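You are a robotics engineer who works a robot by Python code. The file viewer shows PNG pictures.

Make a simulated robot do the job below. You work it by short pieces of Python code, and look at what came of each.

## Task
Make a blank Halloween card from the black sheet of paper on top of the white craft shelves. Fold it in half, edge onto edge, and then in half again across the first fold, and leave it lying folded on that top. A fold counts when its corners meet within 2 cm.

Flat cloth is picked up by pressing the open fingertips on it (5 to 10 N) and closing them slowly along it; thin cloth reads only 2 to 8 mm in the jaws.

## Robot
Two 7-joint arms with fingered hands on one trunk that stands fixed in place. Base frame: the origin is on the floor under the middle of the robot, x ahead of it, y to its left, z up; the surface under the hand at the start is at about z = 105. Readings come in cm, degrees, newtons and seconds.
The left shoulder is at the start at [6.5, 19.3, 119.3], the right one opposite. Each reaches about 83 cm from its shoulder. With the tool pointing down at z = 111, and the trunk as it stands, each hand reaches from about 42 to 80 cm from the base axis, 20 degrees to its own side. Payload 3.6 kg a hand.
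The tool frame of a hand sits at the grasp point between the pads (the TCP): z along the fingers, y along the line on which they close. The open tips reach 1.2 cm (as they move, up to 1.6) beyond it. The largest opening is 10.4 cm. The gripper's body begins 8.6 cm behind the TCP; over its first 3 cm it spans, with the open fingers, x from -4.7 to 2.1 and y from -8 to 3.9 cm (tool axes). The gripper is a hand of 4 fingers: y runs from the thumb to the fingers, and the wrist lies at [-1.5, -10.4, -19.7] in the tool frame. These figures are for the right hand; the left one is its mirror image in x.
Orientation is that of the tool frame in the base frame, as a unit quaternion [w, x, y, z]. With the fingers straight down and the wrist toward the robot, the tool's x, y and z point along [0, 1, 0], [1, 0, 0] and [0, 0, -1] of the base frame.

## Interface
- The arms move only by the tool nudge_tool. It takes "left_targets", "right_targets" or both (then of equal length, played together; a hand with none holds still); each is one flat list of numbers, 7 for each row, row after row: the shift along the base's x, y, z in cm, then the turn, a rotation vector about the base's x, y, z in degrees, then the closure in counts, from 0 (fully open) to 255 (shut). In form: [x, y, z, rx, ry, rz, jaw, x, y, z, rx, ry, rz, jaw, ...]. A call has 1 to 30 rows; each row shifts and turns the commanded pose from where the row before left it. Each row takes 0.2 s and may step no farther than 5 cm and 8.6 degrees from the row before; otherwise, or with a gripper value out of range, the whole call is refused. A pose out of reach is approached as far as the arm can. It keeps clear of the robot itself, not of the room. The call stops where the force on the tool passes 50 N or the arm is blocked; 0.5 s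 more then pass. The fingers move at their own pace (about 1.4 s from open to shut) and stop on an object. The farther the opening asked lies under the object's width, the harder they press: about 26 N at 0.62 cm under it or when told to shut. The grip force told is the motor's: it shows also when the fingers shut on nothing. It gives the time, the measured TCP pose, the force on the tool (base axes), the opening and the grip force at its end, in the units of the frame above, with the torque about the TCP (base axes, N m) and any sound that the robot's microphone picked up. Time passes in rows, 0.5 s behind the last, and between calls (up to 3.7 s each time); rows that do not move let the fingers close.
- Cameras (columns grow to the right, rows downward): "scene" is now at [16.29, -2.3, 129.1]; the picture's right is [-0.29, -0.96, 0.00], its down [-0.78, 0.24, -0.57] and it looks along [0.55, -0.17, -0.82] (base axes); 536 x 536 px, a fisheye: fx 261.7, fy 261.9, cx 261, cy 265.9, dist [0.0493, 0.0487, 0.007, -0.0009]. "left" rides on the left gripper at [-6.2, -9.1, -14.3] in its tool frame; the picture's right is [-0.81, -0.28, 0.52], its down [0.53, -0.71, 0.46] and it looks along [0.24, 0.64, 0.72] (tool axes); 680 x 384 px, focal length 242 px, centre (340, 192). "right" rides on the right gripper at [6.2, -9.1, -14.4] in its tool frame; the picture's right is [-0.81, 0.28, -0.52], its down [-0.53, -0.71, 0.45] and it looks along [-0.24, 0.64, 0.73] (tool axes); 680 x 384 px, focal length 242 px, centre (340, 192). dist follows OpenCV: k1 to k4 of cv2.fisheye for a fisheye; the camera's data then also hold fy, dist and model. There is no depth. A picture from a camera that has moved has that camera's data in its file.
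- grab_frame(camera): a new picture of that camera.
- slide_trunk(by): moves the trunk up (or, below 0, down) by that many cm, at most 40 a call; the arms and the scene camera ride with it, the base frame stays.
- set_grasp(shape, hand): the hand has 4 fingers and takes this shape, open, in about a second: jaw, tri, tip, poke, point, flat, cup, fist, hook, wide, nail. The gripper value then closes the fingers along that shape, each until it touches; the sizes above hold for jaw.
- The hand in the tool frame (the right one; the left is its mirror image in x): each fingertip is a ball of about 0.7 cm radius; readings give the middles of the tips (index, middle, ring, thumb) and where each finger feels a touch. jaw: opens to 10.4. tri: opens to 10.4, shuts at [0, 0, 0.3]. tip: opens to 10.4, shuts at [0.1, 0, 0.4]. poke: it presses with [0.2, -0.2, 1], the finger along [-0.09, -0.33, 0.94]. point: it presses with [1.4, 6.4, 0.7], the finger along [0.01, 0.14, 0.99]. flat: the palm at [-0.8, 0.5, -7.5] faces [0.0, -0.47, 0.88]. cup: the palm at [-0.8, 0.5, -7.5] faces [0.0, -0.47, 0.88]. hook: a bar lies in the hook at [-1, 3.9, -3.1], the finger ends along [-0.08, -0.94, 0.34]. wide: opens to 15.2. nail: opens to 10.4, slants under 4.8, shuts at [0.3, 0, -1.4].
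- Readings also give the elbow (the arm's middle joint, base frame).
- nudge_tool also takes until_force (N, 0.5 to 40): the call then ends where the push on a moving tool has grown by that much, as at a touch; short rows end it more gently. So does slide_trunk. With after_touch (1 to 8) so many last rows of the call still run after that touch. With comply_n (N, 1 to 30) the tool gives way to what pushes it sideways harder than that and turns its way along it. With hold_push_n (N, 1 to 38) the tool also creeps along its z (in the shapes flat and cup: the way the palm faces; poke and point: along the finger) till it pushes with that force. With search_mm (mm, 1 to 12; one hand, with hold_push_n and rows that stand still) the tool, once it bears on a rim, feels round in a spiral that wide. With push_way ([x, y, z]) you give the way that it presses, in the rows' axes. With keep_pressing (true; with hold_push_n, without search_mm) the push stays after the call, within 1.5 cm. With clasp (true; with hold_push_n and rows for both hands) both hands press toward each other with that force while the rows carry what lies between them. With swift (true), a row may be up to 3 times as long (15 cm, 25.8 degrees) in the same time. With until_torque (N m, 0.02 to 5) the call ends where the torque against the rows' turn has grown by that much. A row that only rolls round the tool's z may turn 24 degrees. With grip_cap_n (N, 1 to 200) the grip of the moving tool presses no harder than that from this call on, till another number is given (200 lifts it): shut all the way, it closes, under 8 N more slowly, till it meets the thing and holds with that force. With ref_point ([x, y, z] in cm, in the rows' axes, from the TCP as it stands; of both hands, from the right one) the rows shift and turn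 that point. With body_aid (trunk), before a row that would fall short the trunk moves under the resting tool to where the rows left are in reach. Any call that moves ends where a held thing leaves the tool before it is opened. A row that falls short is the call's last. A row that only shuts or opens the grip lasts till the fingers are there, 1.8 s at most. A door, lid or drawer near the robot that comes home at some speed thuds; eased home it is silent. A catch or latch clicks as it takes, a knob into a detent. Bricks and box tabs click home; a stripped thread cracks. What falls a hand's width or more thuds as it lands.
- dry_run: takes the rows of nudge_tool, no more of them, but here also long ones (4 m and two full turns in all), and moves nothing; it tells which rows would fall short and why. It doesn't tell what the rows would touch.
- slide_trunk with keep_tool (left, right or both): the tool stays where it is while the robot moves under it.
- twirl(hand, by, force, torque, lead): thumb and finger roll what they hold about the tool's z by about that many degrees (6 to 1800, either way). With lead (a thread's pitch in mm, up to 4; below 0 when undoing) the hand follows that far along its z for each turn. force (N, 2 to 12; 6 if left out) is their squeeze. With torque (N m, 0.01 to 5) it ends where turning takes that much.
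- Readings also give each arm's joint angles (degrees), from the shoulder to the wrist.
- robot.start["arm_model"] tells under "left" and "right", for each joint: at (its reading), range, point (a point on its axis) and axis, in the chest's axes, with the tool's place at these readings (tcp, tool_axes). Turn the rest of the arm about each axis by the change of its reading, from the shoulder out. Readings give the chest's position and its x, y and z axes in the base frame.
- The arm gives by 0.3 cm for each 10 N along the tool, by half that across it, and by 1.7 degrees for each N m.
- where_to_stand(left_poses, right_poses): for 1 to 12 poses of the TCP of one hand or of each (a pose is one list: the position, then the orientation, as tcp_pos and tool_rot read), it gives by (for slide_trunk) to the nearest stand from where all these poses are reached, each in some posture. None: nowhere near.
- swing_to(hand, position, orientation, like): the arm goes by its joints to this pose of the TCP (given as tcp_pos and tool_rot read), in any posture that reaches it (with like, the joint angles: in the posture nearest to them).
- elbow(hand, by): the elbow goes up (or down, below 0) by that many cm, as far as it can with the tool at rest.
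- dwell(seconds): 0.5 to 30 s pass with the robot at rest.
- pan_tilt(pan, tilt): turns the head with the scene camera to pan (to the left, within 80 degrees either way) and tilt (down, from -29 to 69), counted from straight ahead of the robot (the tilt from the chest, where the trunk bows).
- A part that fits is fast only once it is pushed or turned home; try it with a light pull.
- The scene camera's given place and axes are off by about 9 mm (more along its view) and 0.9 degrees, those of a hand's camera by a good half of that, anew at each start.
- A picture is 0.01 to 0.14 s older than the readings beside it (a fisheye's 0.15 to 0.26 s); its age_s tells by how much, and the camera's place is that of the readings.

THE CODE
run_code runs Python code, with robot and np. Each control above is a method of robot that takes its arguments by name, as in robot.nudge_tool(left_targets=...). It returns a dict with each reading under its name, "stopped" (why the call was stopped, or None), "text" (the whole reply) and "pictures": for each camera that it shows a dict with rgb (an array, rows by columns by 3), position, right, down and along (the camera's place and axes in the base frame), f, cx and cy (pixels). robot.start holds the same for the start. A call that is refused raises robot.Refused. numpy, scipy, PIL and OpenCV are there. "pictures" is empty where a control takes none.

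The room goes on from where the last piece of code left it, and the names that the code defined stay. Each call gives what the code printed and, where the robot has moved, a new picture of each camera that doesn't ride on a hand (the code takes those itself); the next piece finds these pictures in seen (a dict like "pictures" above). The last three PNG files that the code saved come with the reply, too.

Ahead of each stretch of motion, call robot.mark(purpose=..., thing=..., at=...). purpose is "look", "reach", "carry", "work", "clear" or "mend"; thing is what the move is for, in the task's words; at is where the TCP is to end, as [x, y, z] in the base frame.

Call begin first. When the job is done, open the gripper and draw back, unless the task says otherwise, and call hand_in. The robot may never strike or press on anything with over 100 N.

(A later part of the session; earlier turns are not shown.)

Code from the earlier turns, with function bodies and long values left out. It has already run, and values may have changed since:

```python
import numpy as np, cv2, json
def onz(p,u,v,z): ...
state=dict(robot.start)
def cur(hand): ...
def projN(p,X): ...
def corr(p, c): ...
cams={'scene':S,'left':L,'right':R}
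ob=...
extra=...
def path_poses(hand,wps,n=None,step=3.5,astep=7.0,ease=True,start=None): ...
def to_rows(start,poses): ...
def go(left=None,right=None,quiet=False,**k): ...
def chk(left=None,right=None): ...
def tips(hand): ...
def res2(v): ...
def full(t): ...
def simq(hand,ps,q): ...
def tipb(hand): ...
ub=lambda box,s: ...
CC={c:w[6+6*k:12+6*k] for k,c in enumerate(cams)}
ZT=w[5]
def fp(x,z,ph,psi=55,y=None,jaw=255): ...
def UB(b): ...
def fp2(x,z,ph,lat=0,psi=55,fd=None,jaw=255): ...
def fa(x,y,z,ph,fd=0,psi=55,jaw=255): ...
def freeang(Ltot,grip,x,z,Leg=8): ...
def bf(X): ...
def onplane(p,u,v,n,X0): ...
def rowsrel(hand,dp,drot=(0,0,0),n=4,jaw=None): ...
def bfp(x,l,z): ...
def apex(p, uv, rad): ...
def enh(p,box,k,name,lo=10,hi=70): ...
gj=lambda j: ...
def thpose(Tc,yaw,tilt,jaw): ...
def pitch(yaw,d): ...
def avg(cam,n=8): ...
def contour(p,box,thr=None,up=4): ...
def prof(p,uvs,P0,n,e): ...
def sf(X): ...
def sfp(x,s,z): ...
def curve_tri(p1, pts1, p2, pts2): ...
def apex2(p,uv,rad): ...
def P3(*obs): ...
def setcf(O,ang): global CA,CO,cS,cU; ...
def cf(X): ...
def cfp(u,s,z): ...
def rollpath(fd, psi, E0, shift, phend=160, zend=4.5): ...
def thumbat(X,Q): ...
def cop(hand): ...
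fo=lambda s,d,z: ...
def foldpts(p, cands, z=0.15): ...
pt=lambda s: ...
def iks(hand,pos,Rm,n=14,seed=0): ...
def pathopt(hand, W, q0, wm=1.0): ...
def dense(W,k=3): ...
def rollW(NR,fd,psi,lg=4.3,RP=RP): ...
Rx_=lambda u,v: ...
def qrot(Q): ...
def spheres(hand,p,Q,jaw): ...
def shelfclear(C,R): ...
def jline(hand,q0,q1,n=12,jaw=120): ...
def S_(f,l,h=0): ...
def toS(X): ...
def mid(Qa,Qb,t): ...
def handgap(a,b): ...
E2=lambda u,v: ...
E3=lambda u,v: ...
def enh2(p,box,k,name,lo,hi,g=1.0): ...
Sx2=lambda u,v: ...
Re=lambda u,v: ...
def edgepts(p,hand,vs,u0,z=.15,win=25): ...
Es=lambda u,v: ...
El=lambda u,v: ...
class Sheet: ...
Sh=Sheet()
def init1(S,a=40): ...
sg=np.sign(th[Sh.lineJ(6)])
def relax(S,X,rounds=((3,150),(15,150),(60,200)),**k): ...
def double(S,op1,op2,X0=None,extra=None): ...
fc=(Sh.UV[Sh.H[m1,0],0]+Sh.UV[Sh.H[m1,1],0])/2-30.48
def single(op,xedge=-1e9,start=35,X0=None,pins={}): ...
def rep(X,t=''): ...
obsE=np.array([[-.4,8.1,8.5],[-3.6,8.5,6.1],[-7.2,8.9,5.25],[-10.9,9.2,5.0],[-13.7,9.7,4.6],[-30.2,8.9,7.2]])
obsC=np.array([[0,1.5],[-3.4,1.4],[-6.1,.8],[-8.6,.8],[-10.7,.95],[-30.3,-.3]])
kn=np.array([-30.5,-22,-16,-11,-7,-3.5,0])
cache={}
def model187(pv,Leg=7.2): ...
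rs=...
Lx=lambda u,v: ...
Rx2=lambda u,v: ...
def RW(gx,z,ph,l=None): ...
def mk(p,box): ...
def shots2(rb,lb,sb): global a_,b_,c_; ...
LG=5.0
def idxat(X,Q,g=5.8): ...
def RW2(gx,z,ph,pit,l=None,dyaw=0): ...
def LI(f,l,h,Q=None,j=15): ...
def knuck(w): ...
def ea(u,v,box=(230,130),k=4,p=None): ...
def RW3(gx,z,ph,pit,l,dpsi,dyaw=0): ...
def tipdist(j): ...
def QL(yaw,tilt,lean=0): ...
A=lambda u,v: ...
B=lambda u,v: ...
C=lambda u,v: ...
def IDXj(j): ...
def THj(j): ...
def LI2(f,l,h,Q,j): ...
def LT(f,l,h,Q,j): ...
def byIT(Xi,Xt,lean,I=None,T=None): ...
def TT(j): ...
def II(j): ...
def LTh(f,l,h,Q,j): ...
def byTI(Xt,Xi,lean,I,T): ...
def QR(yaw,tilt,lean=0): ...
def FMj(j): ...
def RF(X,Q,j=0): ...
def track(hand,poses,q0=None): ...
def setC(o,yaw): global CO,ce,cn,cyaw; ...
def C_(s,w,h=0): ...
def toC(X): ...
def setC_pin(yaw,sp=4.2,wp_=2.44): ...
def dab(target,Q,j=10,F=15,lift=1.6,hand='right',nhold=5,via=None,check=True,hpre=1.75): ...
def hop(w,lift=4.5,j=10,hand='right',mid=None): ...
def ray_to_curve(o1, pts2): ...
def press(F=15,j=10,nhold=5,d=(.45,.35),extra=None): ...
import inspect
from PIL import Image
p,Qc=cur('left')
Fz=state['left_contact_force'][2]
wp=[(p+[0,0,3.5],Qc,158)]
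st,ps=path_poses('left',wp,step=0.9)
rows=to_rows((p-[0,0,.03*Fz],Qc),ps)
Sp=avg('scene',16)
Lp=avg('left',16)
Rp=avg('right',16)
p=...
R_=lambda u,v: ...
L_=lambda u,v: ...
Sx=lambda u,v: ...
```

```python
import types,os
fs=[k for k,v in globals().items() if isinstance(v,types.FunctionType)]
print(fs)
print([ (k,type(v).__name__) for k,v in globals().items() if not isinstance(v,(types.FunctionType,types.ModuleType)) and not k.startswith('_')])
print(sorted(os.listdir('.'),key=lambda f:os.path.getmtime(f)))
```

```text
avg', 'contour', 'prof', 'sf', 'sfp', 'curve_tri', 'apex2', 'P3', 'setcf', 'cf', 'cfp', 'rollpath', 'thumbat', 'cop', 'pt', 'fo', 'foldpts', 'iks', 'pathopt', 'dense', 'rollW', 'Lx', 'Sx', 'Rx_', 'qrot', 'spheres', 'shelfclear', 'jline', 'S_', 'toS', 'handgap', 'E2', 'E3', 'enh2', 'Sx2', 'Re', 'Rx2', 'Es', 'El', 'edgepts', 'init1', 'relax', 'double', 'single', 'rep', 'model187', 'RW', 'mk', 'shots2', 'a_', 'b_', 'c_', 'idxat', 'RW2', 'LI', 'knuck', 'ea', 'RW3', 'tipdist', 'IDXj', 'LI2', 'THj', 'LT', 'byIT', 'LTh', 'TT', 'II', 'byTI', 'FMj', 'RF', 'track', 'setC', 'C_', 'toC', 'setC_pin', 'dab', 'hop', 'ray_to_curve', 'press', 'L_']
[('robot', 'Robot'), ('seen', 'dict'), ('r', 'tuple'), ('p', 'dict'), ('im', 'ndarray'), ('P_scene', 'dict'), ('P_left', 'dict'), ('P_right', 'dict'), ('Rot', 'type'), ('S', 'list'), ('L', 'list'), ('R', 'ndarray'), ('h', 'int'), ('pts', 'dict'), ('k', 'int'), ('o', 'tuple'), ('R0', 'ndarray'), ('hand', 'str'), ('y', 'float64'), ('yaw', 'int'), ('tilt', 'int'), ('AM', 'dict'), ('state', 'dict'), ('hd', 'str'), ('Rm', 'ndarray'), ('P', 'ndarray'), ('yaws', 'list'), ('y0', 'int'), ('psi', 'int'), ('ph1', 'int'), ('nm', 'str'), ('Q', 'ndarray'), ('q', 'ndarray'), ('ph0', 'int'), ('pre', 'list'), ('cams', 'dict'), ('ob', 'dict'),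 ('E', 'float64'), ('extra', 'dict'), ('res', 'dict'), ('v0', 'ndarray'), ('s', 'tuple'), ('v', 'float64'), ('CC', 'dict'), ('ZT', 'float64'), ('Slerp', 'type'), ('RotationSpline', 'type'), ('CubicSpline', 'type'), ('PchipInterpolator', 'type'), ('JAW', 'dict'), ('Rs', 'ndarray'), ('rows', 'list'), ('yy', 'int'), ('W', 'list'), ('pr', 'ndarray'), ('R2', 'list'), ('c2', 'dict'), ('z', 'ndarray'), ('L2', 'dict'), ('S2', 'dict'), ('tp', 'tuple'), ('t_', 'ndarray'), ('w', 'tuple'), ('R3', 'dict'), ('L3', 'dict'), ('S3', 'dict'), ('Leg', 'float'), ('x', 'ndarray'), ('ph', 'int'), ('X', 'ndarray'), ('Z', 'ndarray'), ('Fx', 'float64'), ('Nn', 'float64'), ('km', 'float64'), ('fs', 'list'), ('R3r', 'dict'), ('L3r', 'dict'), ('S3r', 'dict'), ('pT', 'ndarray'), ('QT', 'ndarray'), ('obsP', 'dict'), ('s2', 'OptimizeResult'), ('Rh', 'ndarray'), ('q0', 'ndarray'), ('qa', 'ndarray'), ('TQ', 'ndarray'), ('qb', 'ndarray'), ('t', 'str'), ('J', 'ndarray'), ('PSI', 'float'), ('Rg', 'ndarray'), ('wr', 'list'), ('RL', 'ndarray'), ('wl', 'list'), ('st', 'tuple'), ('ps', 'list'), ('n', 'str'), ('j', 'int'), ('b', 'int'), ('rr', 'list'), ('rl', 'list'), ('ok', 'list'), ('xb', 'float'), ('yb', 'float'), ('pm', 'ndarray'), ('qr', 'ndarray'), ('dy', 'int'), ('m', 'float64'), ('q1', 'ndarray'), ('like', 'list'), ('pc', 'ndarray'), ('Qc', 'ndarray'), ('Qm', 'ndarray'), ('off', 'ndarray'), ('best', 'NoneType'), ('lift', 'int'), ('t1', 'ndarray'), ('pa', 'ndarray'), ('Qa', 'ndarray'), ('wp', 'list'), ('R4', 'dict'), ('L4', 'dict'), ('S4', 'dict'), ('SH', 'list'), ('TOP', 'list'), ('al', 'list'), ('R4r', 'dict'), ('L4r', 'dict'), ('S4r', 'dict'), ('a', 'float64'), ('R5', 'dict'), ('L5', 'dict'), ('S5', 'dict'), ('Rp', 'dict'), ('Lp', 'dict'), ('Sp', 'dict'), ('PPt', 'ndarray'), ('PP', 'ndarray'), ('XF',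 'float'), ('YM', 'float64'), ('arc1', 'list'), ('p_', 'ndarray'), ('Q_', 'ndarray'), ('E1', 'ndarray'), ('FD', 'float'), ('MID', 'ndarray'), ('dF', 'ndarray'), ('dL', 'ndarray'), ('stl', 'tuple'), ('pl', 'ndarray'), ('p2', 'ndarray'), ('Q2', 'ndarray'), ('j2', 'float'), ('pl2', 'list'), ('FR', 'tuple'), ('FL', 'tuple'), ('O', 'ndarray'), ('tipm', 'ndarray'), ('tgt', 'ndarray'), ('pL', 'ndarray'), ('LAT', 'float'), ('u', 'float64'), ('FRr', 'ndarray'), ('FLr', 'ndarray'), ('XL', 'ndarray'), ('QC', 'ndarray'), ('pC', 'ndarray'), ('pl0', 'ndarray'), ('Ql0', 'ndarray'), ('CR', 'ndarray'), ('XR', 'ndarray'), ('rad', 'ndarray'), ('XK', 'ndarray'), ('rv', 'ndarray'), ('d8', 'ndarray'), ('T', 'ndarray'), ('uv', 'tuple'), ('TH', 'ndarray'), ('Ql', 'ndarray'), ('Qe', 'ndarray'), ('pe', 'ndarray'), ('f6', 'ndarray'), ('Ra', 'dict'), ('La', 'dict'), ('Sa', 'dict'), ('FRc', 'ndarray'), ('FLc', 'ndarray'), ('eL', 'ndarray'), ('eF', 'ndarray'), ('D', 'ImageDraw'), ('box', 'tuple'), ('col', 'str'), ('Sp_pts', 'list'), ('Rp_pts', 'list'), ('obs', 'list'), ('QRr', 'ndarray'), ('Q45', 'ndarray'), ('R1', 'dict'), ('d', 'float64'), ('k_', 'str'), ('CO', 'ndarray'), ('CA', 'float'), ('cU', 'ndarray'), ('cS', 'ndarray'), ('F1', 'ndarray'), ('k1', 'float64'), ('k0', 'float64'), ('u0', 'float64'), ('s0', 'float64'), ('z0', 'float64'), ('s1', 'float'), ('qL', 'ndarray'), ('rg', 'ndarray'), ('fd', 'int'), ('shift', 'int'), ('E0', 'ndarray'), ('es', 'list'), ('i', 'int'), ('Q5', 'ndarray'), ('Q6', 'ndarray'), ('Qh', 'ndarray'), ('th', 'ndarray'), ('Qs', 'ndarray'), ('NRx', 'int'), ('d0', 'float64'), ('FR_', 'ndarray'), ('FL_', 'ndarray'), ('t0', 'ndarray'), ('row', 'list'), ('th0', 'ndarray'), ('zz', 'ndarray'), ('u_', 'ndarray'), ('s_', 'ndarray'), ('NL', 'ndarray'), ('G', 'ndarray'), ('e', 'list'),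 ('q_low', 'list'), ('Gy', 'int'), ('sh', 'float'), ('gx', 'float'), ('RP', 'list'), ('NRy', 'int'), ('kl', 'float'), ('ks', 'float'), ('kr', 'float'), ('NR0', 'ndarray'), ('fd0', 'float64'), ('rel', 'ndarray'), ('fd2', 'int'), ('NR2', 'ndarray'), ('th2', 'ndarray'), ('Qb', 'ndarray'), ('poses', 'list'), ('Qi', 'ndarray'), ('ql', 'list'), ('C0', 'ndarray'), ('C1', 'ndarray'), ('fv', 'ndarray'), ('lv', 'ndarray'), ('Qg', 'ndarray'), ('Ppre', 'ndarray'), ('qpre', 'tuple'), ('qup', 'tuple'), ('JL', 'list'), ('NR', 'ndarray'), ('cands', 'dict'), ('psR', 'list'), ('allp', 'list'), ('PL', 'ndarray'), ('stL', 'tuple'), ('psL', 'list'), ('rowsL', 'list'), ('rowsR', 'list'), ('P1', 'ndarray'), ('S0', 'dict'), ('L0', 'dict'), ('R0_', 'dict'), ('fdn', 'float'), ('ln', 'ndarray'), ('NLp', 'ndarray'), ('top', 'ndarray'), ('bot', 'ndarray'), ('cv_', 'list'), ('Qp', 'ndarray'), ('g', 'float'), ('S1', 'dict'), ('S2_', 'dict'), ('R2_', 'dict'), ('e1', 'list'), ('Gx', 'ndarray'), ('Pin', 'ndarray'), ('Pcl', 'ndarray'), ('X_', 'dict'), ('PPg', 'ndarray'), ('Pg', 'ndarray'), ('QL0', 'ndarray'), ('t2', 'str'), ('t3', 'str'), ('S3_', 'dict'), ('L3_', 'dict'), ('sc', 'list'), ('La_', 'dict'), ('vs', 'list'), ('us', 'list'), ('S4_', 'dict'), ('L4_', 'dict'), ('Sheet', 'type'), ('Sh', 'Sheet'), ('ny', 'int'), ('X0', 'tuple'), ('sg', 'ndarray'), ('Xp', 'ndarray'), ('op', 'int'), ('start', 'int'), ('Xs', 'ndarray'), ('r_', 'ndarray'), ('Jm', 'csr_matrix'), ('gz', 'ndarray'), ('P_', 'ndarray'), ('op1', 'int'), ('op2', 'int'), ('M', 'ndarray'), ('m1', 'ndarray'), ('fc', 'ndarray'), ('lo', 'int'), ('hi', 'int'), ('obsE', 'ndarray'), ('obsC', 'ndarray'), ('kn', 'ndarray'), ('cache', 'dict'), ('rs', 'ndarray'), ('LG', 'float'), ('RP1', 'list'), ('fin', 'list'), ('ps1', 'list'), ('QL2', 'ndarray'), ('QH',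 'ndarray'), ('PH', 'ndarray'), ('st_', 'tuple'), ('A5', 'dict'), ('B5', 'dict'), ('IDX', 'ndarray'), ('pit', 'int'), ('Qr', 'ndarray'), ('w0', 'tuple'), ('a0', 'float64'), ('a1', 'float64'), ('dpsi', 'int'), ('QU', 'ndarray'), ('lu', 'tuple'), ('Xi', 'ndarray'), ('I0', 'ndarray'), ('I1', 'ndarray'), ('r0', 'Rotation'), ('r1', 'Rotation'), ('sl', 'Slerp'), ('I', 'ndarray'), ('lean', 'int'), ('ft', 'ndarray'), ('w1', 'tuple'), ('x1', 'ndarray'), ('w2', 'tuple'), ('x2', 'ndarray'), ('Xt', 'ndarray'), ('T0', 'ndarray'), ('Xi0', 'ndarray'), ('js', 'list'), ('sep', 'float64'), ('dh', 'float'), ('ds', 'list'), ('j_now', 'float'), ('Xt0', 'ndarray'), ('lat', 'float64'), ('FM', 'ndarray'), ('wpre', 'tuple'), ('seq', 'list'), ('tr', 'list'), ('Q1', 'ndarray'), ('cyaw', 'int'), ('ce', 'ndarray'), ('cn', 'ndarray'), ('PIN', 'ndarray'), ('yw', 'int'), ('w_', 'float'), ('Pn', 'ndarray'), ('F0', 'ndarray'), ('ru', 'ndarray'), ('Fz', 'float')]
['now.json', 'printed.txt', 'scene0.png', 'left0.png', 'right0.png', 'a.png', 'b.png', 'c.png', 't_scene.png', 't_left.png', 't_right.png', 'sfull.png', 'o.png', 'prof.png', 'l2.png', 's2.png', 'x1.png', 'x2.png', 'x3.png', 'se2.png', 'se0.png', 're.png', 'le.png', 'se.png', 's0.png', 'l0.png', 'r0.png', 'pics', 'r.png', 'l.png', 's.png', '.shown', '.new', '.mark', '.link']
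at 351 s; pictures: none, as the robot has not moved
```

```python
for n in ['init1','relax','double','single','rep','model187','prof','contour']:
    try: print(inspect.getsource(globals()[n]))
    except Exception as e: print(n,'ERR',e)
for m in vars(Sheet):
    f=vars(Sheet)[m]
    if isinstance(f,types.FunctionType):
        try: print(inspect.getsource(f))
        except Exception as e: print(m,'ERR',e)
print({k:(v.shape if hasattr(v,'shape') else v) for k,v in vars(Sh).items()})
```

```text
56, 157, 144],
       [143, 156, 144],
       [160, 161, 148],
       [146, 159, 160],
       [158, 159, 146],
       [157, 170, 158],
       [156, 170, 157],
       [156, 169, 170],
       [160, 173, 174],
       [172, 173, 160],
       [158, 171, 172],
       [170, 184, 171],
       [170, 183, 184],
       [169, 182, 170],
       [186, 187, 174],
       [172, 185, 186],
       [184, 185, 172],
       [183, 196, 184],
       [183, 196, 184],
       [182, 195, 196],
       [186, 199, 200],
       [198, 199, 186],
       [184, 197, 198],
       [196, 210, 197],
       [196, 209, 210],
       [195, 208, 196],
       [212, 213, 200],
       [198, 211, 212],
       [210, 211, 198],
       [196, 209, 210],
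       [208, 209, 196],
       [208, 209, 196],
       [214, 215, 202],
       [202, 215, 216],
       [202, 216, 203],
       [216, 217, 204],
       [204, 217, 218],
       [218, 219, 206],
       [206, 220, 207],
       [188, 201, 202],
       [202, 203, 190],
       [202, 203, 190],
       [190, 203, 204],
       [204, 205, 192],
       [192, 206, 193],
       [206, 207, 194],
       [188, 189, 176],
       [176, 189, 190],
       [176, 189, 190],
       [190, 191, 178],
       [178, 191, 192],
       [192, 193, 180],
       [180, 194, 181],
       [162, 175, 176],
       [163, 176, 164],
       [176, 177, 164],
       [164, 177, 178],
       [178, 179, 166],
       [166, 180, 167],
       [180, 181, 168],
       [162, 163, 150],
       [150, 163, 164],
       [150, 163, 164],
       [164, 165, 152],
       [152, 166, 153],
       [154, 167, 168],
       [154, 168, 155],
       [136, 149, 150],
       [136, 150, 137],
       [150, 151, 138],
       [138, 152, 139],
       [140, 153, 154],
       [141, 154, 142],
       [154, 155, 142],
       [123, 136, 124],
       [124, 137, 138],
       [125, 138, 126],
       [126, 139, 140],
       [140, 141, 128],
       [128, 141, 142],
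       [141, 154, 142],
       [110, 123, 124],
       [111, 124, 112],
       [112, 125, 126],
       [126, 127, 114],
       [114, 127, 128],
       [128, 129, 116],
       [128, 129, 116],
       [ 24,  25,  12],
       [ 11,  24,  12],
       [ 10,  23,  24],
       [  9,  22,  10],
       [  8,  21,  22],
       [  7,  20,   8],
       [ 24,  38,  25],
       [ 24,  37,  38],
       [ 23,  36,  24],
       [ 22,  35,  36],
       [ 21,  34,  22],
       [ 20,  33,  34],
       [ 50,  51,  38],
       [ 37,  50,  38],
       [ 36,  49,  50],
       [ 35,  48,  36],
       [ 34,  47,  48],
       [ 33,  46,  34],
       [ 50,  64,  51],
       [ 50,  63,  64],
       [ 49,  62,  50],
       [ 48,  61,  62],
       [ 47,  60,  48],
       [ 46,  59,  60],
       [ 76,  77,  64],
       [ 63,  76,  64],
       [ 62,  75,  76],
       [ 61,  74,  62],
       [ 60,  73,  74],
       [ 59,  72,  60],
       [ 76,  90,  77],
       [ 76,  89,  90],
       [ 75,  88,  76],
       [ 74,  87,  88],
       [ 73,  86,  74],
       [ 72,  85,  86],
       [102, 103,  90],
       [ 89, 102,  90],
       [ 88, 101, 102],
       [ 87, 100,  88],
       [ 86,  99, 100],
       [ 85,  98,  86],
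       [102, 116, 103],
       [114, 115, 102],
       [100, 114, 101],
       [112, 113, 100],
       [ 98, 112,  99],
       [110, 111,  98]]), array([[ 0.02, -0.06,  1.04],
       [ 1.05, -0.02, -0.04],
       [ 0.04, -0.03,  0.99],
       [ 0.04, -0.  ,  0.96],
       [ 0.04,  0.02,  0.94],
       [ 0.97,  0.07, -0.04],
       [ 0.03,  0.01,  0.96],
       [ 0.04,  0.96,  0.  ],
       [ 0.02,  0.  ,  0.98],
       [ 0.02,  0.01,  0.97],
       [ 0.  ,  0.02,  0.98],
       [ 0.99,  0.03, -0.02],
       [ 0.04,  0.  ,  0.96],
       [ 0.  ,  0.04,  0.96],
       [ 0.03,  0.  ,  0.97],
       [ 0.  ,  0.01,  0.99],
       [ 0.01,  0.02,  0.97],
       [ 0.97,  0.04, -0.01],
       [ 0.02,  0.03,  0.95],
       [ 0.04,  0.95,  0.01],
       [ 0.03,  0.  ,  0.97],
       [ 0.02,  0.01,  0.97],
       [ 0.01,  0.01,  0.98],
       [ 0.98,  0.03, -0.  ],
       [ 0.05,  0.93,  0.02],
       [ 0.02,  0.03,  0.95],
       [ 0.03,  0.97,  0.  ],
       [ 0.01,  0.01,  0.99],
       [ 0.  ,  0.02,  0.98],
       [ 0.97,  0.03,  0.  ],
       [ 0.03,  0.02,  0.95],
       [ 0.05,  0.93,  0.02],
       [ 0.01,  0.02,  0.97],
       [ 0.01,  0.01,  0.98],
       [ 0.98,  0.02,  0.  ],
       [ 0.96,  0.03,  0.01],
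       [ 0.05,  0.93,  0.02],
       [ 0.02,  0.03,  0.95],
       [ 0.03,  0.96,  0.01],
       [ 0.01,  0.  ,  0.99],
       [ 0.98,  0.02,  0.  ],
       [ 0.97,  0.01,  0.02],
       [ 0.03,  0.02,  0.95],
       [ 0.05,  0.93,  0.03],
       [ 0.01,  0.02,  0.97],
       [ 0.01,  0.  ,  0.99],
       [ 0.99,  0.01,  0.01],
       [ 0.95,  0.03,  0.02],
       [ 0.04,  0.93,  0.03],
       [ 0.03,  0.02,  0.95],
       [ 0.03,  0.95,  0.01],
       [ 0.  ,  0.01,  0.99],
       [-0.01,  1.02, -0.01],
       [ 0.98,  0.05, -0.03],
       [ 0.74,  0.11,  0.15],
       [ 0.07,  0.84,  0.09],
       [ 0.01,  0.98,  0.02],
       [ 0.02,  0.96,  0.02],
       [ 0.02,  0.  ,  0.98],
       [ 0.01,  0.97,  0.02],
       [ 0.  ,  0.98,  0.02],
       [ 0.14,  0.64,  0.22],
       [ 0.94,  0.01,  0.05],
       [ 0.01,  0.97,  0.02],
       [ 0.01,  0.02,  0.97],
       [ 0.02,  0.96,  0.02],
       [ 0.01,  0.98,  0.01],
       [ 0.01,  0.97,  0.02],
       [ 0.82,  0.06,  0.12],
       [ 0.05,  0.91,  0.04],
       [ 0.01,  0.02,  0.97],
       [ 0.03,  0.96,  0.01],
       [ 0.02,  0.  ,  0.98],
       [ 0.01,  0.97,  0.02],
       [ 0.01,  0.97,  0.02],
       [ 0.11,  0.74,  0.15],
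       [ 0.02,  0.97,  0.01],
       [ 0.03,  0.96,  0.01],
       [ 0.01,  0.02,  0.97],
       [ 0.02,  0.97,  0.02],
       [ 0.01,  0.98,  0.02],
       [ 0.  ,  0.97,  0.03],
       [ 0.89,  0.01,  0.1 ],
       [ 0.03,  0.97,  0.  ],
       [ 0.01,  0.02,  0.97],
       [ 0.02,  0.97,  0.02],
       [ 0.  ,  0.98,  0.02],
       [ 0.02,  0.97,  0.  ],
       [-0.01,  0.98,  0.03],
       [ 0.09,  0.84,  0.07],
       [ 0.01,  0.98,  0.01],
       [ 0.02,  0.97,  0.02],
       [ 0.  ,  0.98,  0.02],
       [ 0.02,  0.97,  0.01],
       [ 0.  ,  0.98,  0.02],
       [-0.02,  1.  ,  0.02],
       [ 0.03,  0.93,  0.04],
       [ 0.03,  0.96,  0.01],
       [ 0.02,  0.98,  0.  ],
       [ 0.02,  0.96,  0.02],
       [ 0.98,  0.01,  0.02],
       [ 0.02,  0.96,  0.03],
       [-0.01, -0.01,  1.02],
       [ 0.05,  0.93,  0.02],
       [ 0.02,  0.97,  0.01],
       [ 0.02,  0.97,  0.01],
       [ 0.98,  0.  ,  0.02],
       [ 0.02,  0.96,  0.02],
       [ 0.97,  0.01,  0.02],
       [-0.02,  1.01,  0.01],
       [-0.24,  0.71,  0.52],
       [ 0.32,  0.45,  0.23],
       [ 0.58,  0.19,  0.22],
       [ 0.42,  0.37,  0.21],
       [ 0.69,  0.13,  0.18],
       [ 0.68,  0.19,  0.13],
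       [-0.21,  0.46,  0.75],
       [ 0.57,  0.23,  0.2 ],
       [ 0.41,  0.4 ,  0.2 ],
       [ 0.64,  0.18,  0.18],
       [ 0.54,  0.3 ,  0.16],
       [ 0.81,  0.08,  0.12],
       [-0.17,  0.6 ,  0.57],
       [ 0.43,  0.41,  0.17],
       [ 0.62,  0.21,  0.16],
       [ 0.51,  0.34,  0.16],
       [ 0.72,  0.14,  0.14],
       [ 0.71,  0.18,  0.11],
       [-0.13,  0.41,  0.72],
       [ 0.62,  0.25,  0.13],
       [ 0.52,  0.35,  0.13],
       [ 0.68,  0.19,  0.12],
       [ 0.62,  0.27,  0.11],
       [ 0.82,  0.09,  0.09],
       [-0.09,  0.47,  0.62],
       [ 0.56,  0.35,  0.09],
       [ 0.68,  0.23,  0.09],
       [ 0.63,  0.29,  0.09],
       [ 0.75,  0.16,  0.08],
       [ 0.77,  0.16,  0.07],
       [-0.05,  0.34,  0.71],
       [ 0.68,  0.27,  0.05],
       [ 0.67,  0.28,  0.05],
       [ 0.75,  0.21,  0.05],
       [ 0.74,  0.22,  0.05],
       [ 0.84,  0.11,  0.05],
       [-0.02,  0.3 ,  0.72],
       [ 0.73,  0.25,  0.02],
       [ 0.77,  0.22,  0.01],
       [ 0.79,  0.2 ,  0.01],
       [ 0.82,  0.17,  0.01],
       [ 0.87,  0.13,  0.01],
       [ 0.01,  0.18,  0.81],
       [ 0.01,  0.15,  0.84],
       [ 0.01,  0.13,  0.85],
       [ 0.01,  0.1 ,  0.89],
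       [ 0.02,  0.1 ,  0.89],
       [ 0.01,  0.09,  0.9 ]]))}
at 351 s; pictures: none, as the robot has not moved
```

```python
print({k:(v.shape if hasattr(v,'shape') else (v if np.isscalar(v) else type(v))) for k,v in vars(Sh).items()})
print(LG)
```

```text
{'nx': 16, 'ny': 12, 'hx': 1.905, 'hy': 1.905, 'B': 421.875, 'I': (221,), 'J': (221,), 'id': <class 'function'>, 'UV': (221, 2), 'T': (384, 3), 'E': (604, 2), 'L0': (604,), 'H': (548, 4), 'kb': (548,), 'th0': (548,), 'm': (221,), 'pairs': (0, 2), 'pins': <class 'dict'>, 'thref': (548,), 'KS': 60, 'xedge': 6.5, 'layers': <class 'list'>, 'cont': <class 'tuple'>}
5.0
at 351 s; pictures: none, as the robot has not moved
```

```python
topL=[L_(*x) for x in [(266,143),(380,165),(525,203),(650,218),(760,240),(860,265),(940,288),(1005,310),(1138,340)]]
for x in [(365,138),(450,131),(540,116),(600,114),(660,122),(740,145),(820,165),(900,185),(955,208)]:
    X,d=ray_to_curve(Sx(*x),topL); print(x,toC(X),d)
# lower half's far edge, assumed in the plane s=const
for x in [(290,128),(450,155),(600,178),(750,202),(860,228),(930,260),(1005,310)]:
    print(x,[toC(onz(*L_(*x),ZT+h)) for h in (0,1.5,3)])
# right side edges
for x in [(117,597),(300,705),(500,812),(678,908)]:
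    print('low right',x,[toC(onz(*R_(*x),ZT+h)) for h in (0,1,2)])
for x in [(300,675),(500,765),(690,845)]:
    print('top right',x,[toC(onz(*R_(*x),ZT+h)) for h in (1,2,3,4)])
for x in [(1138,340),(1145,600),(1157,850),(1157,1040)]:
    print('top right Lcam',x,[toC(onz(*L_(*x),ZT+h)) for h in (1,2,3,4)])
```

```text
(365, 138) [1.3  2.45 5.28] 0.05
(450, 131) [1.61 3.75 5.54] 0.09
(540, 116) [1.92 5.11 5.94] 0.14
(600, 114) [1.97 6.   6.02] 0.11
(660, 122) [1.99 6.89 5.94] 0.09
(740, 145) [1.92 8.11 5.6 ] 0.01
(820, 165) [2.01 9.32 5.38] 0.17
(900, 185) [ 2.03 10.55  5.14] 0.13
(955, 208) [ 1.92 11.43  4.78] 0.18
(290, 128) [array([-2.43,  0.48,  0.  ]), array([-1.47,  0.75,  1.5 ]), array([-0.51,  1.01,  3.  ])]
(450, 155) [array([-2.33,  3.22,  0.  ]), array([-1.38,  3.29,  1.5 ]), array([-0.42,  3.36,  3.  ])]
(600, 178) [array([-2.28,  5.69,  0.  ]), array([-1.33,  5.58,  1.5 ]), array([-0.38,  5.47,  3.  ])]
(750, 202) [array([-2.22,  8.07,  0.  ]), array([-1.28,  7.79,  1.5 ]), array([-0.33,  7.51,  3.  ])]
(860, 228) [array([-2.02,  9.75,  0.  ]), array([-1.09,  9.35,  1.5 ]), array([-0.16,  8.95,  3.  ])]
(930, 260) [array([-1.63, 10.77,  0.  ]), array([-0.72, 10.29,  1.5 ]), array([0.18, 9.82, 3.  ])]
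(1005, 310) [array([-0.95, 11.78,  0.  ]), array([-0.1 , 11.24,  1.5 ]), array([ 0.76, 10.69,  3.  ])]
low right (117, 597) [array([14.49, 10.5 ,  0.  ]), array([14.24, 11.14,  1.  ]), array([13.98, 11.77,  2.  ])]
low right (300, 705) [array([11.1 , 10.69,  0.  ]), array([10.98, 11.32,  1.  ]), array([10.86, 11.94,  2.  ])]
low right (500, 812) [array([ 7.35, 10.7 ,  0.  ]), array([ 7.38, 11.33,  1.  ]), array([ 7.41, 11.96,  2.  ])]
low right (678, 908) [array([ 3.87, 10.73,  0.  ]), array([ 4.04, 11.36,  1.  ]), array([ 4.21, 11.98,  2.  ])]
top right (300, 675) [array([11.23, 10.81,  1.  ]), array([11.1 , 11.46,  2.  ]), array([10.97, 12.11,  3.  ]), array([10.83, 12.76,  4.  ])]
top right (500, 765) [array([ 7.73, 10.52,  1.  ]), array([ 7.75, 11.18,  2.  ]), array([ 7.76, 11.84,  3.  ]), array([ 7.78, 12.5 ,  4.  ])]
top right (690, 845) [array([ 4.27, 10.12,  1.  ]), array([ 4.43, 10.8 ,  2.  ]), array([ 4.6 , 11.48,  3.  ]), array([ 4.76, 12.16,  4.  ])]
top right Lcam (1138, 340) [array([-0.22, 13.17,  1.  ]), array([ 0.35, 12.72,  2.  ]), array([ 0.91, 12.26,  3.  ]), array([ 1.47, 11.81,  4.  ])]
top right Lcam (1145, 600) [array([ 3.38, 12.61,  1.  ]), array([ 3.76, 12.18,  2.  ]), array([ 4.14, 11.76,  3.  ]), array([ 4.52, 11.34,  4.  ])]
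top right Lcam (1157, 850) [array([ 6.15, 12.23,  1.  ]), array([ 6.39, 11.83,  2.  ]), array([ 6.63, 11.42,  3.  ]), array([ 6.87, 11.02,  4.  ])]
top right Lcam (1157, 1040) [array([ 7.93, 11.9 ,  1.  ]), array([ 8.08, 11.51,  2.  ]), array([ 8.23, 11.12,  3.  ]), array([ 8.38, 10.74,  4.  ])]
at 351 s; pictures: none, as the robot has not moved
```

```python
from PIL import ImageDraw
def over(p,box,k,name,lo,hi,curves,g=1.0):
    enh2(p,box,k,name,lo,hi,g); im=Image.open(name).convert('RGB'); D=ImageDraw.Draw(im)
    for col,pts in curves:
        for X in pts:
            u,v=projN(p,X); x,y=(u-box[0]+.5)*k-.5,(v-box[1]+.5)*k-.5; D.ellipse([x-3,y-3,x+3,y+3],fill=col)
    im.save(name)
topE=[C_(*x) for x in [(0.9,1.06,4.69),(1.3,2.45,5.28),(1.61,3.75,5.54),(1.92,5.11,5.94),(1.97,6,6.02),(1.99,6.89,5.94),(1.92,8.11,5.6),(2.01,9.32,5.38),(2.03,10.55,5.14),(1.92,11.43,4.78)]]
cs=[('red',topE)]+[(c,[onz(*L_(*x),ZT+h) for x in [(290,128),(450,155),(600,178),(750,202),(860,228),(930,260),(1005,310)]]) for c,h in (('blue',0),('green',2),('yellow',4))]
over(Rp,(330,95,430,225),8,'r.png',8,130,cs,.5)
enh2(Rp,(330,95,430,225),8,'re.png',8,26)
enh2(Lp,(320,220,490,300),8,'l.png',2,20)
```

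```text
at 351 s; pictures: r.png, re.png, l.png
```

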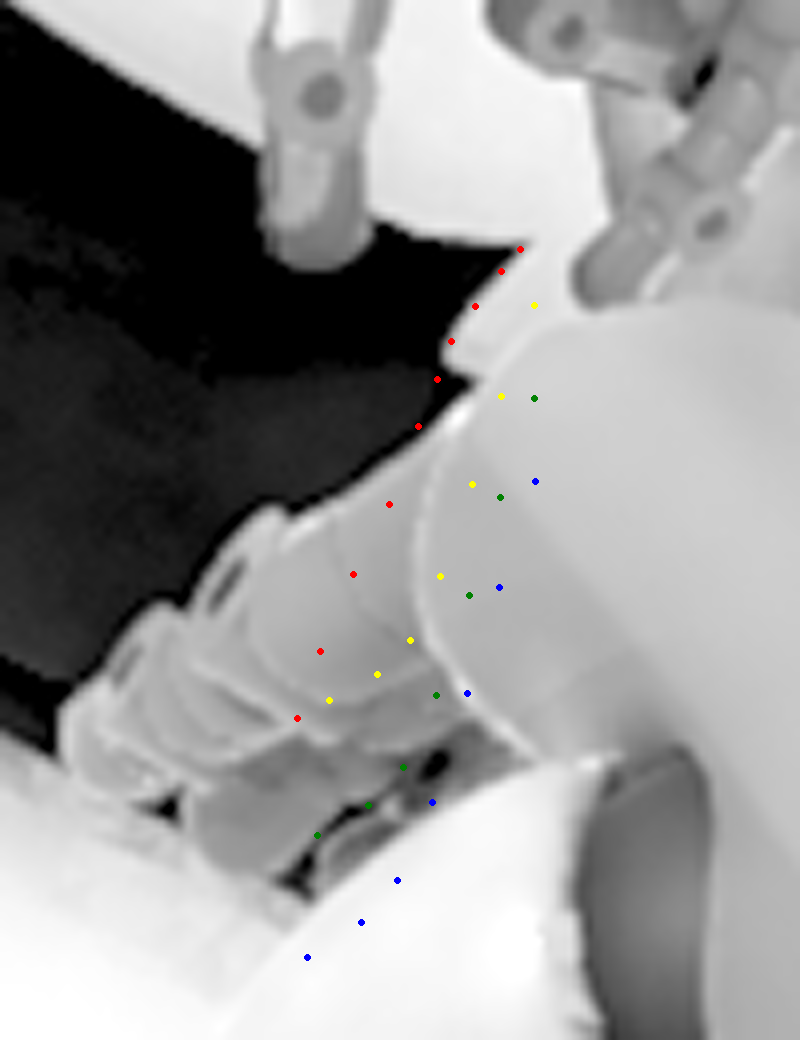

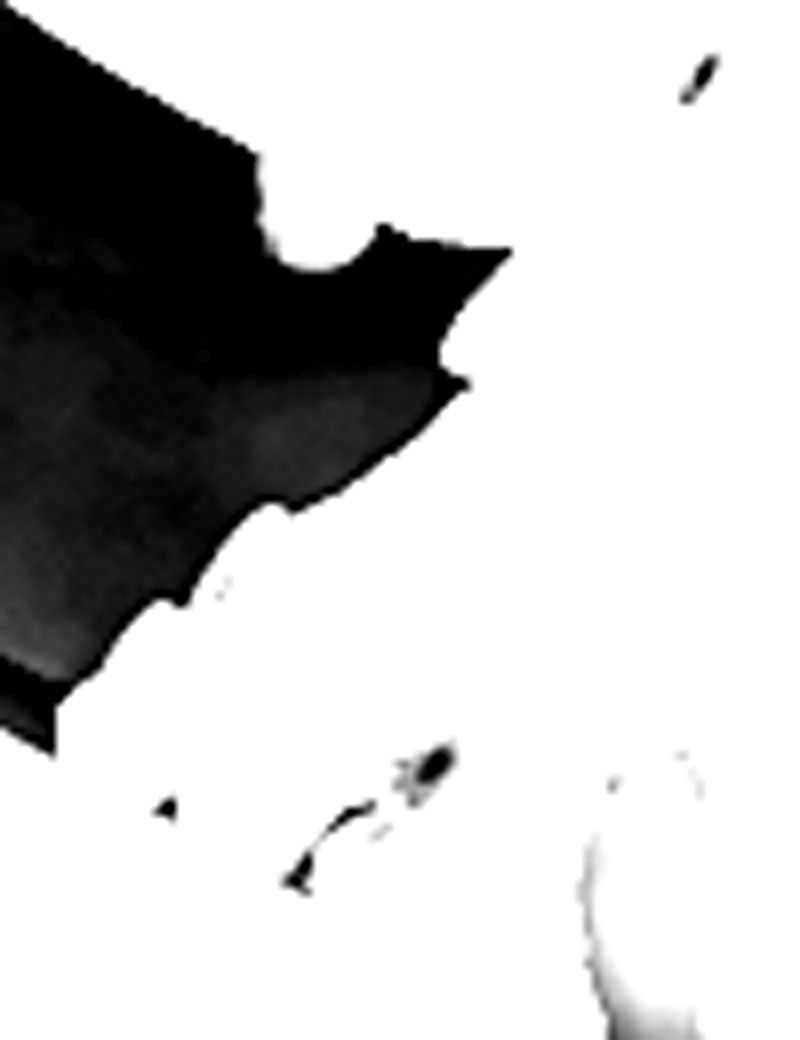

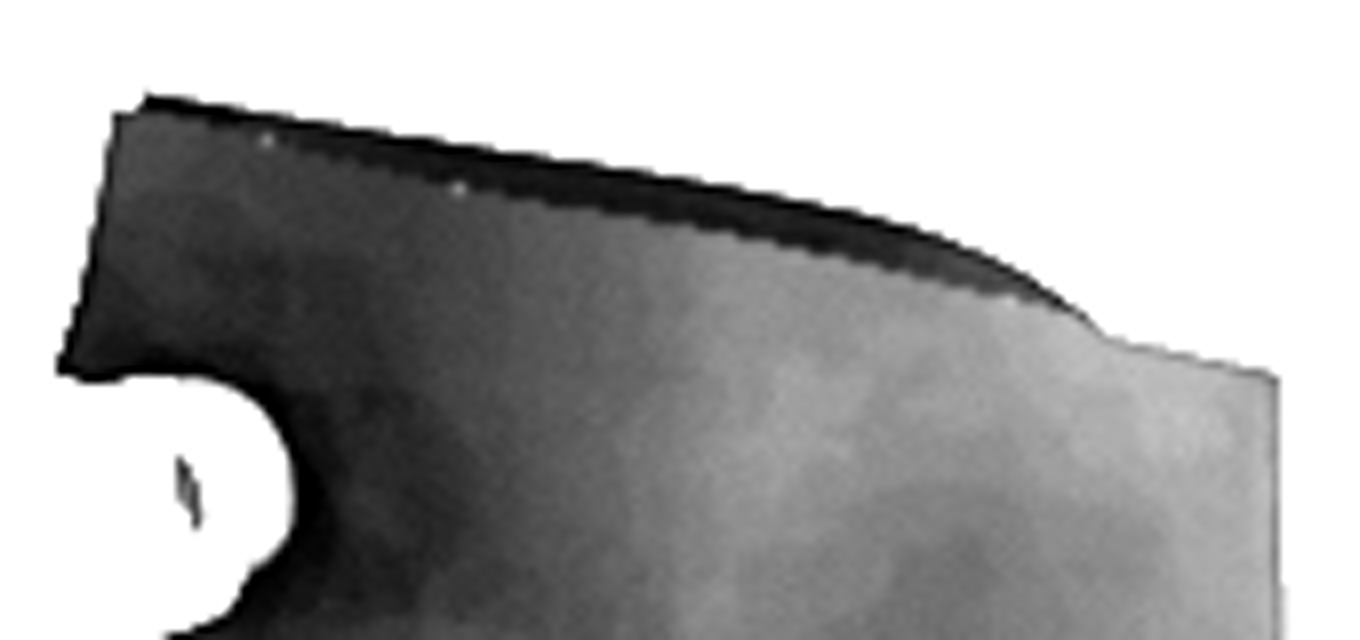

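```python
Lq=dict(Lp); Lq['position']=np.array(Lp['position'])-(np.array([62.16,-15.22,109.6])-np.array([62.08,-15.16,106.2]))
l_=mk(Lq,(270,190,540,384)); s_=mk(Sp,(225,115,335,185)); r_=mk(Rp,(230,30,430,230))
X,e=P3(l_(1058,284),s_(1015,150)); print('topFR',toC(X),e)
X,e=P3(r_(137,587),s_(1130,624)); print('nearR',toC(X),e)
X,e=P3(r_(345,280),s_(238,658)); print('nearL',toC(X),e)
tl=[l_(*x) for x in [(330,255),(420,268),(500,262),(580,242),(650,236),(750,248),(850,262),(960,274),(1058,284)]]
for x in [(500,220),(560,185),(620,150),(690,125),(800,130),(900,127),(1015,150)]:
    X,d=ray_to_curve(s_(*x),tl); print(x,toC(X),d)
for x in [(265,203),(500,215),(780,210),(900,228),(955,245),(965,270)]:
    print(x,[toC(onz(*l_(*x),ZT+h)) for h in (0,1.5,3)])
print(os.listdir('pics')[-10:],len(os.listdir('pics')))
```

```text
topFR [ 1.03 11.28  2.38] [0.0, 0.0]
nearR [13.83 11.86  1.84] [0.0, 0.0]
nearL [14.29  0.46  1.37] [0.33, 0.33]
(500, 220) [1.07 3.38 0.82] 0.09
(560, 185) [1.12 4.31 1.48] 0.08
(620, 150) [1.15 5.22 2.12] 0.04
(690, 125) [1.32 6.27 2.66] 0.12
(800, 130) [1.29 7.95 2.64] 0.02
(900, 127) [1.39 9.46 2.82] 0.17
(1015, 150) [ 1.01 11.29  2.38] 0.19
(265, 203) [array([-0.04, -0.3 ,  0.  ]), array([0.91, 0.09, 1.5 ]), array([1.86, 0.47, 3.  ])]
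(500, 215) [array([-0.44,  3.67,  0.  ]), array([0.55, 3.71, 1.5 ]), array([1.53, 3.75, 3.  ])]
(780, 210) [array([-1.27,  8.23,  0.  ]), array([-0.21,  7.88,  1.5 ]), array([0.84, 7.53, 3.  ])]
(900, 228) [array([-1.22, 10.12,  0.  ]), array([-0.17,  9.6 ,  1.5 ]), array([0.88, 9.09, 3.  ])]
(955, 245) [array([-1.03, 10.94,  0.  ]), array([ 0.01, 10.36,  1.5 ]), array([1.04, 9.77, 3.  ])]
(965, 270) [array([-0.58, 11.03,  0.  ]), array([ 0.42, 10.44,  1.5 ]), array([1.41, 9.85, 3.  ])]
['389_scene.png', '453_scene.json', '604_right.png', '636_scene.png', '1233_right.json', '1556_scene.png', '840_scene.png', '1390_right.png', '793_scene.json', '1345_left.json'] 2154
at 351 s; pictures: none, as the robot has not moved
```

```python
print(kn,rs,fc); print(obsE,obsC); print(cache.keys(), sg)
import time
t0_=time.time()
for op1,op2 in ((60,60),(45,45),(30,30),(20,20),(30,60)):
    S_m=Sheet(Leg=7.2)
    X,Cc,Mm=double(S_m,op1,op2)
    print(op1,op2,'corners',Cc.round(1).tolist(),'mid',Mm.round(1).tolist(),'max',X[:,2].max().round(1),round(time.time()-t0_))
```

```text
[-30.5 -22.  -16.  -11.   -7.   -3.5   0. ] [-0.8   0.67  0.45 -0.1   0.13 -0.49  0.   -0.4  -0.18 -0.45 -0.71  0.77] [-29.53 -27.62 -25.72 -23.81 -21.91 -20.   -18.1  -16.19 -14.29 -12.38 -10.48  -8.57  -6.67  -4.76  -2.86  -0.95]
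[[ -0.4    8.48   8.5 ]
 [ -3.6    8.75   6.1 ]
 [ -7.2    9.     5.25]
 [-10.9    9.14   5.  ]
 [-13.7    9.52   4.6 ]
 [-30.2    8.02   7.2 ]] [[  0.     1.5 ]
 [ -3.4    1.4 ]
 [ -6.1    0.8 ]
 [ -8.6    0.8 ]
 [-10.7    0.95]
 [-30.3   -0.3 ]]
dict_keys(['X']) [-1. -1. -1. -1. -1. -1. -1. -1. -1. -1. -1. -1. -1. -1. -1. -1.]
60 60 corners [[15.3, 11.4, -0.0], [15.3, 11.3, 0.0], [15.3, 11.3, 0.1], [15.0, 11.6, 3.0]] mid [[15.3, 0.0, 0.7], [15.2, 0.3, 2.5]] max 3.3 0
45 45 corners [[15.3, 11.4, -0.0], [15.3, 11.4, 0.0], [15.2, 11.4, 0.1], [15.1, 11.5, 1.3]] mid [[15.2, 0.0, 0.5], [15.2, 0.1, 1.5]] max 2.0 1
30 30 corners [[15.2, 11.4, -0.0], [15.2, 11.4, 0.0], [15.2, 11.4, 0.1], [15.2, 11.4, 0.1]] mid [[15.2, 0.0, 0.2], [15.2, 0.0, 0.8]] max 1.1 1
20 20 corners [[15.2, 11.4, -0.0], [15.2, 11.4, 0.0], [15.2, 11.4, 0.1], [15.2, 11.4, 0.1]] mid [[15.2, 0.0, 0.1], [15.2, 0.0, 0.4]] max 0.6 1
30 60 corners [[15.3, 11.4, -0.0], [15.3, 11.4, 0.0], [15.2, 11.4, 0.1], [15.1, 11.4, 0.3]] mid [[15.3, 0.0, 0.2], [15.2, 0.0, 0.7]] max 1.8 1
at 351 s; pictures: none, as the robot has not moved
```

```python
print(CC); 
ks_=list(CC); 
for i in range(len(ks_)):
    for j in range(i): 
        try: print(ks_[i],ks_[j],np.linalg.norm(np.array(CC[ks_[i]])-np.array(CC[ks_[j]])).round(2))
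        except Exception as e: pass
print([toC(x) for x in tips('left')], [toC(x) for x in tips('right')])
# check of calibration: project the fingertips
for nm,p in (('L',Lp),('R',Rp),('S',Sp)):
    print(nm,[projN(p,x).round(1) for x in tips('left')[[0,3]]],[projN(p,x).round(1) for x in tips('right')[[0,1,3]]])
over(Lp,(290,190,600,384),4,'l.png',0,160,[('red',list(tips('left'))+list(tips('right')))],.6)
over(Rp,(240,60,420,220),6,'r.png',0,160,[('red',list(tips('left'))+list(tips('right')))],.6)
over(Sp,(220,70,410,190),7,'s.png',0,200,[('red',list(tips('left'))+list(tips('right')))],.6)
```

```text
{'scene': array([ 0.05, -0.05, -0.38,  0.41,  0.36,  0.98]), 'left': array([ 0.23, -0.42, -0.61,  0.22,  0.06, -0.36]), 'right': array([ 0.43, -0.21, -0.14,  0.19,  0.08, -0.16])}
left scene 1.45
right scene 1.28
right left 0.59
[array([-0.65, -0.01,  4.55]), array([ 3.52, -1.57,  8.47]), array([ 4.73, -3.  ,  8.42]), array([4.29, 2.37, 4.49])] [array([ 4.39, 14.14,  6.89]), array([ 2.76, 14.31,  6.55]), array([ 1.17, 14.26,  6.76]), array([ 4.05, 25.56,  8.63])]
L [array([325.3, 217.5]), array([342.6, 279.6])] [array([556.8, 299.6]), array([545.4, 273.8]), array([886.8, 325.6])]
R [array([405.5, 127.2]), array([368.7, 119.8])] [array([346.1, 184.8]), array([359.5, 196.1]), array([303.5, 323.1])]
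S [array([247.7, 110.7]), array([258.5, 121.4])] [array([327.3, 112.3]), array([326.8, 110.7]), array([392.5, 109.8])]
at 351 s; pictures: l.png, r.png, s.png
```

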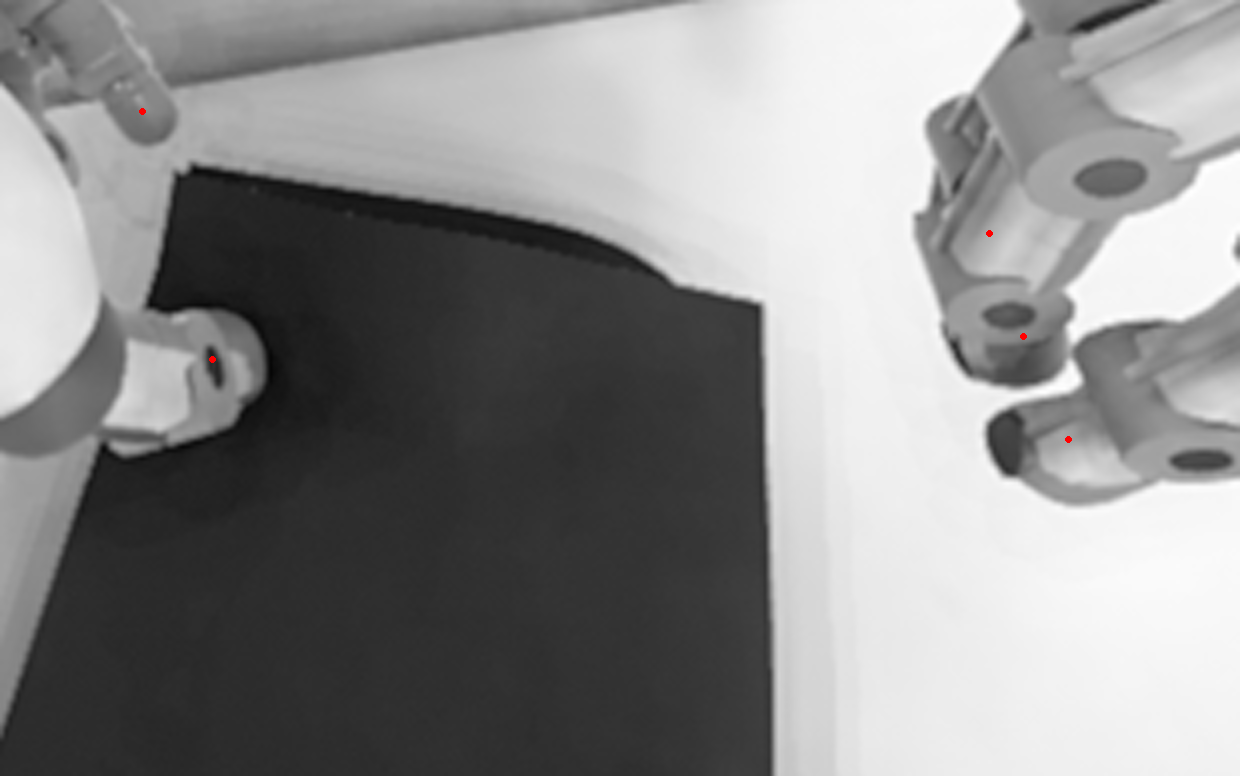

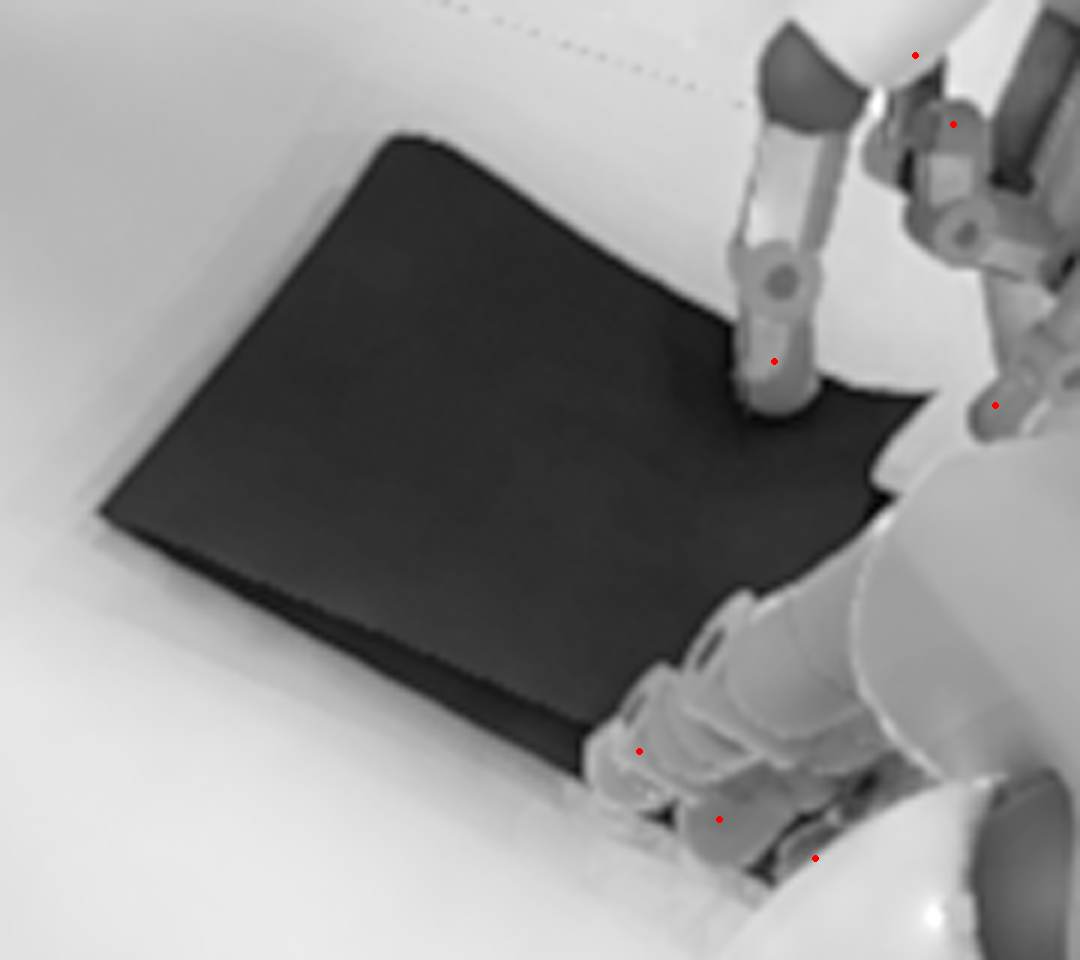

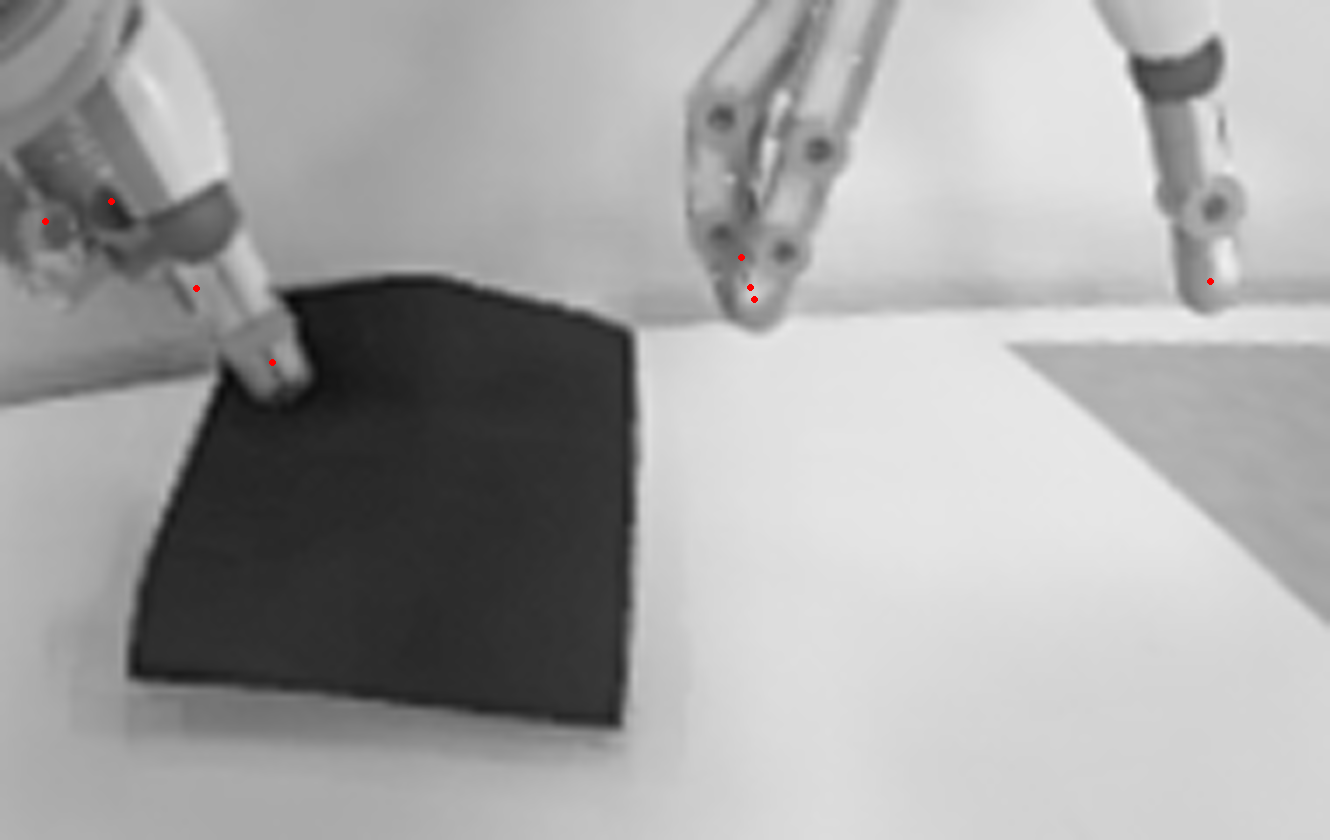

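```python
print(ob); print(extra)
for k,v in ob.items():
    try:
        o_=[(corr(cams[c],CC[c]),*uv) for c,uv in v.items()]
        X,e=P3(*o_); print(k,X,e,[onz(*x,ZT).round(2) for x in o_])
    except Exception as ex: print(k,ex)
```

```text
{'scene': [(196.25, 143.75), (331.75, 122.75), (397.25, 179.75), (223.25, 217.75)], 'left': [(379.75, 180.75), (521.25, 85.75), (673.25, 163.25), (443.25, 283.75)], 'right': [(134.75, 44.75), (290.75, 146.25), (229.75, 243.25), (-12, 115)]}
{'oFL': {'scene': (361.75, 120.25), 'left': (570.25, 52.75), 'right': (326.75, 169.25)}, 'oNL': {'scene': (423.25, 175.25), 'right': (271.75, 262.75)}, 'oNR': {'scene': (509.75, 168.75), 'right': (420.25, 352.75)}, 'tFL': {'scene': (172.75, 140.25), 'left': (355.75, 178.25), 'right': (128.75, 20.25)}, 'tNL': {'scene': (190.25, 243.25), 'left': (422.25, 318.75)}}
scene 'list' object has no attribute 'items'
left 'list' object has no attribute 'items'
right 'list' object has no attribute 'items'
at 351 s; pictures: none, as the robot has not moved
```

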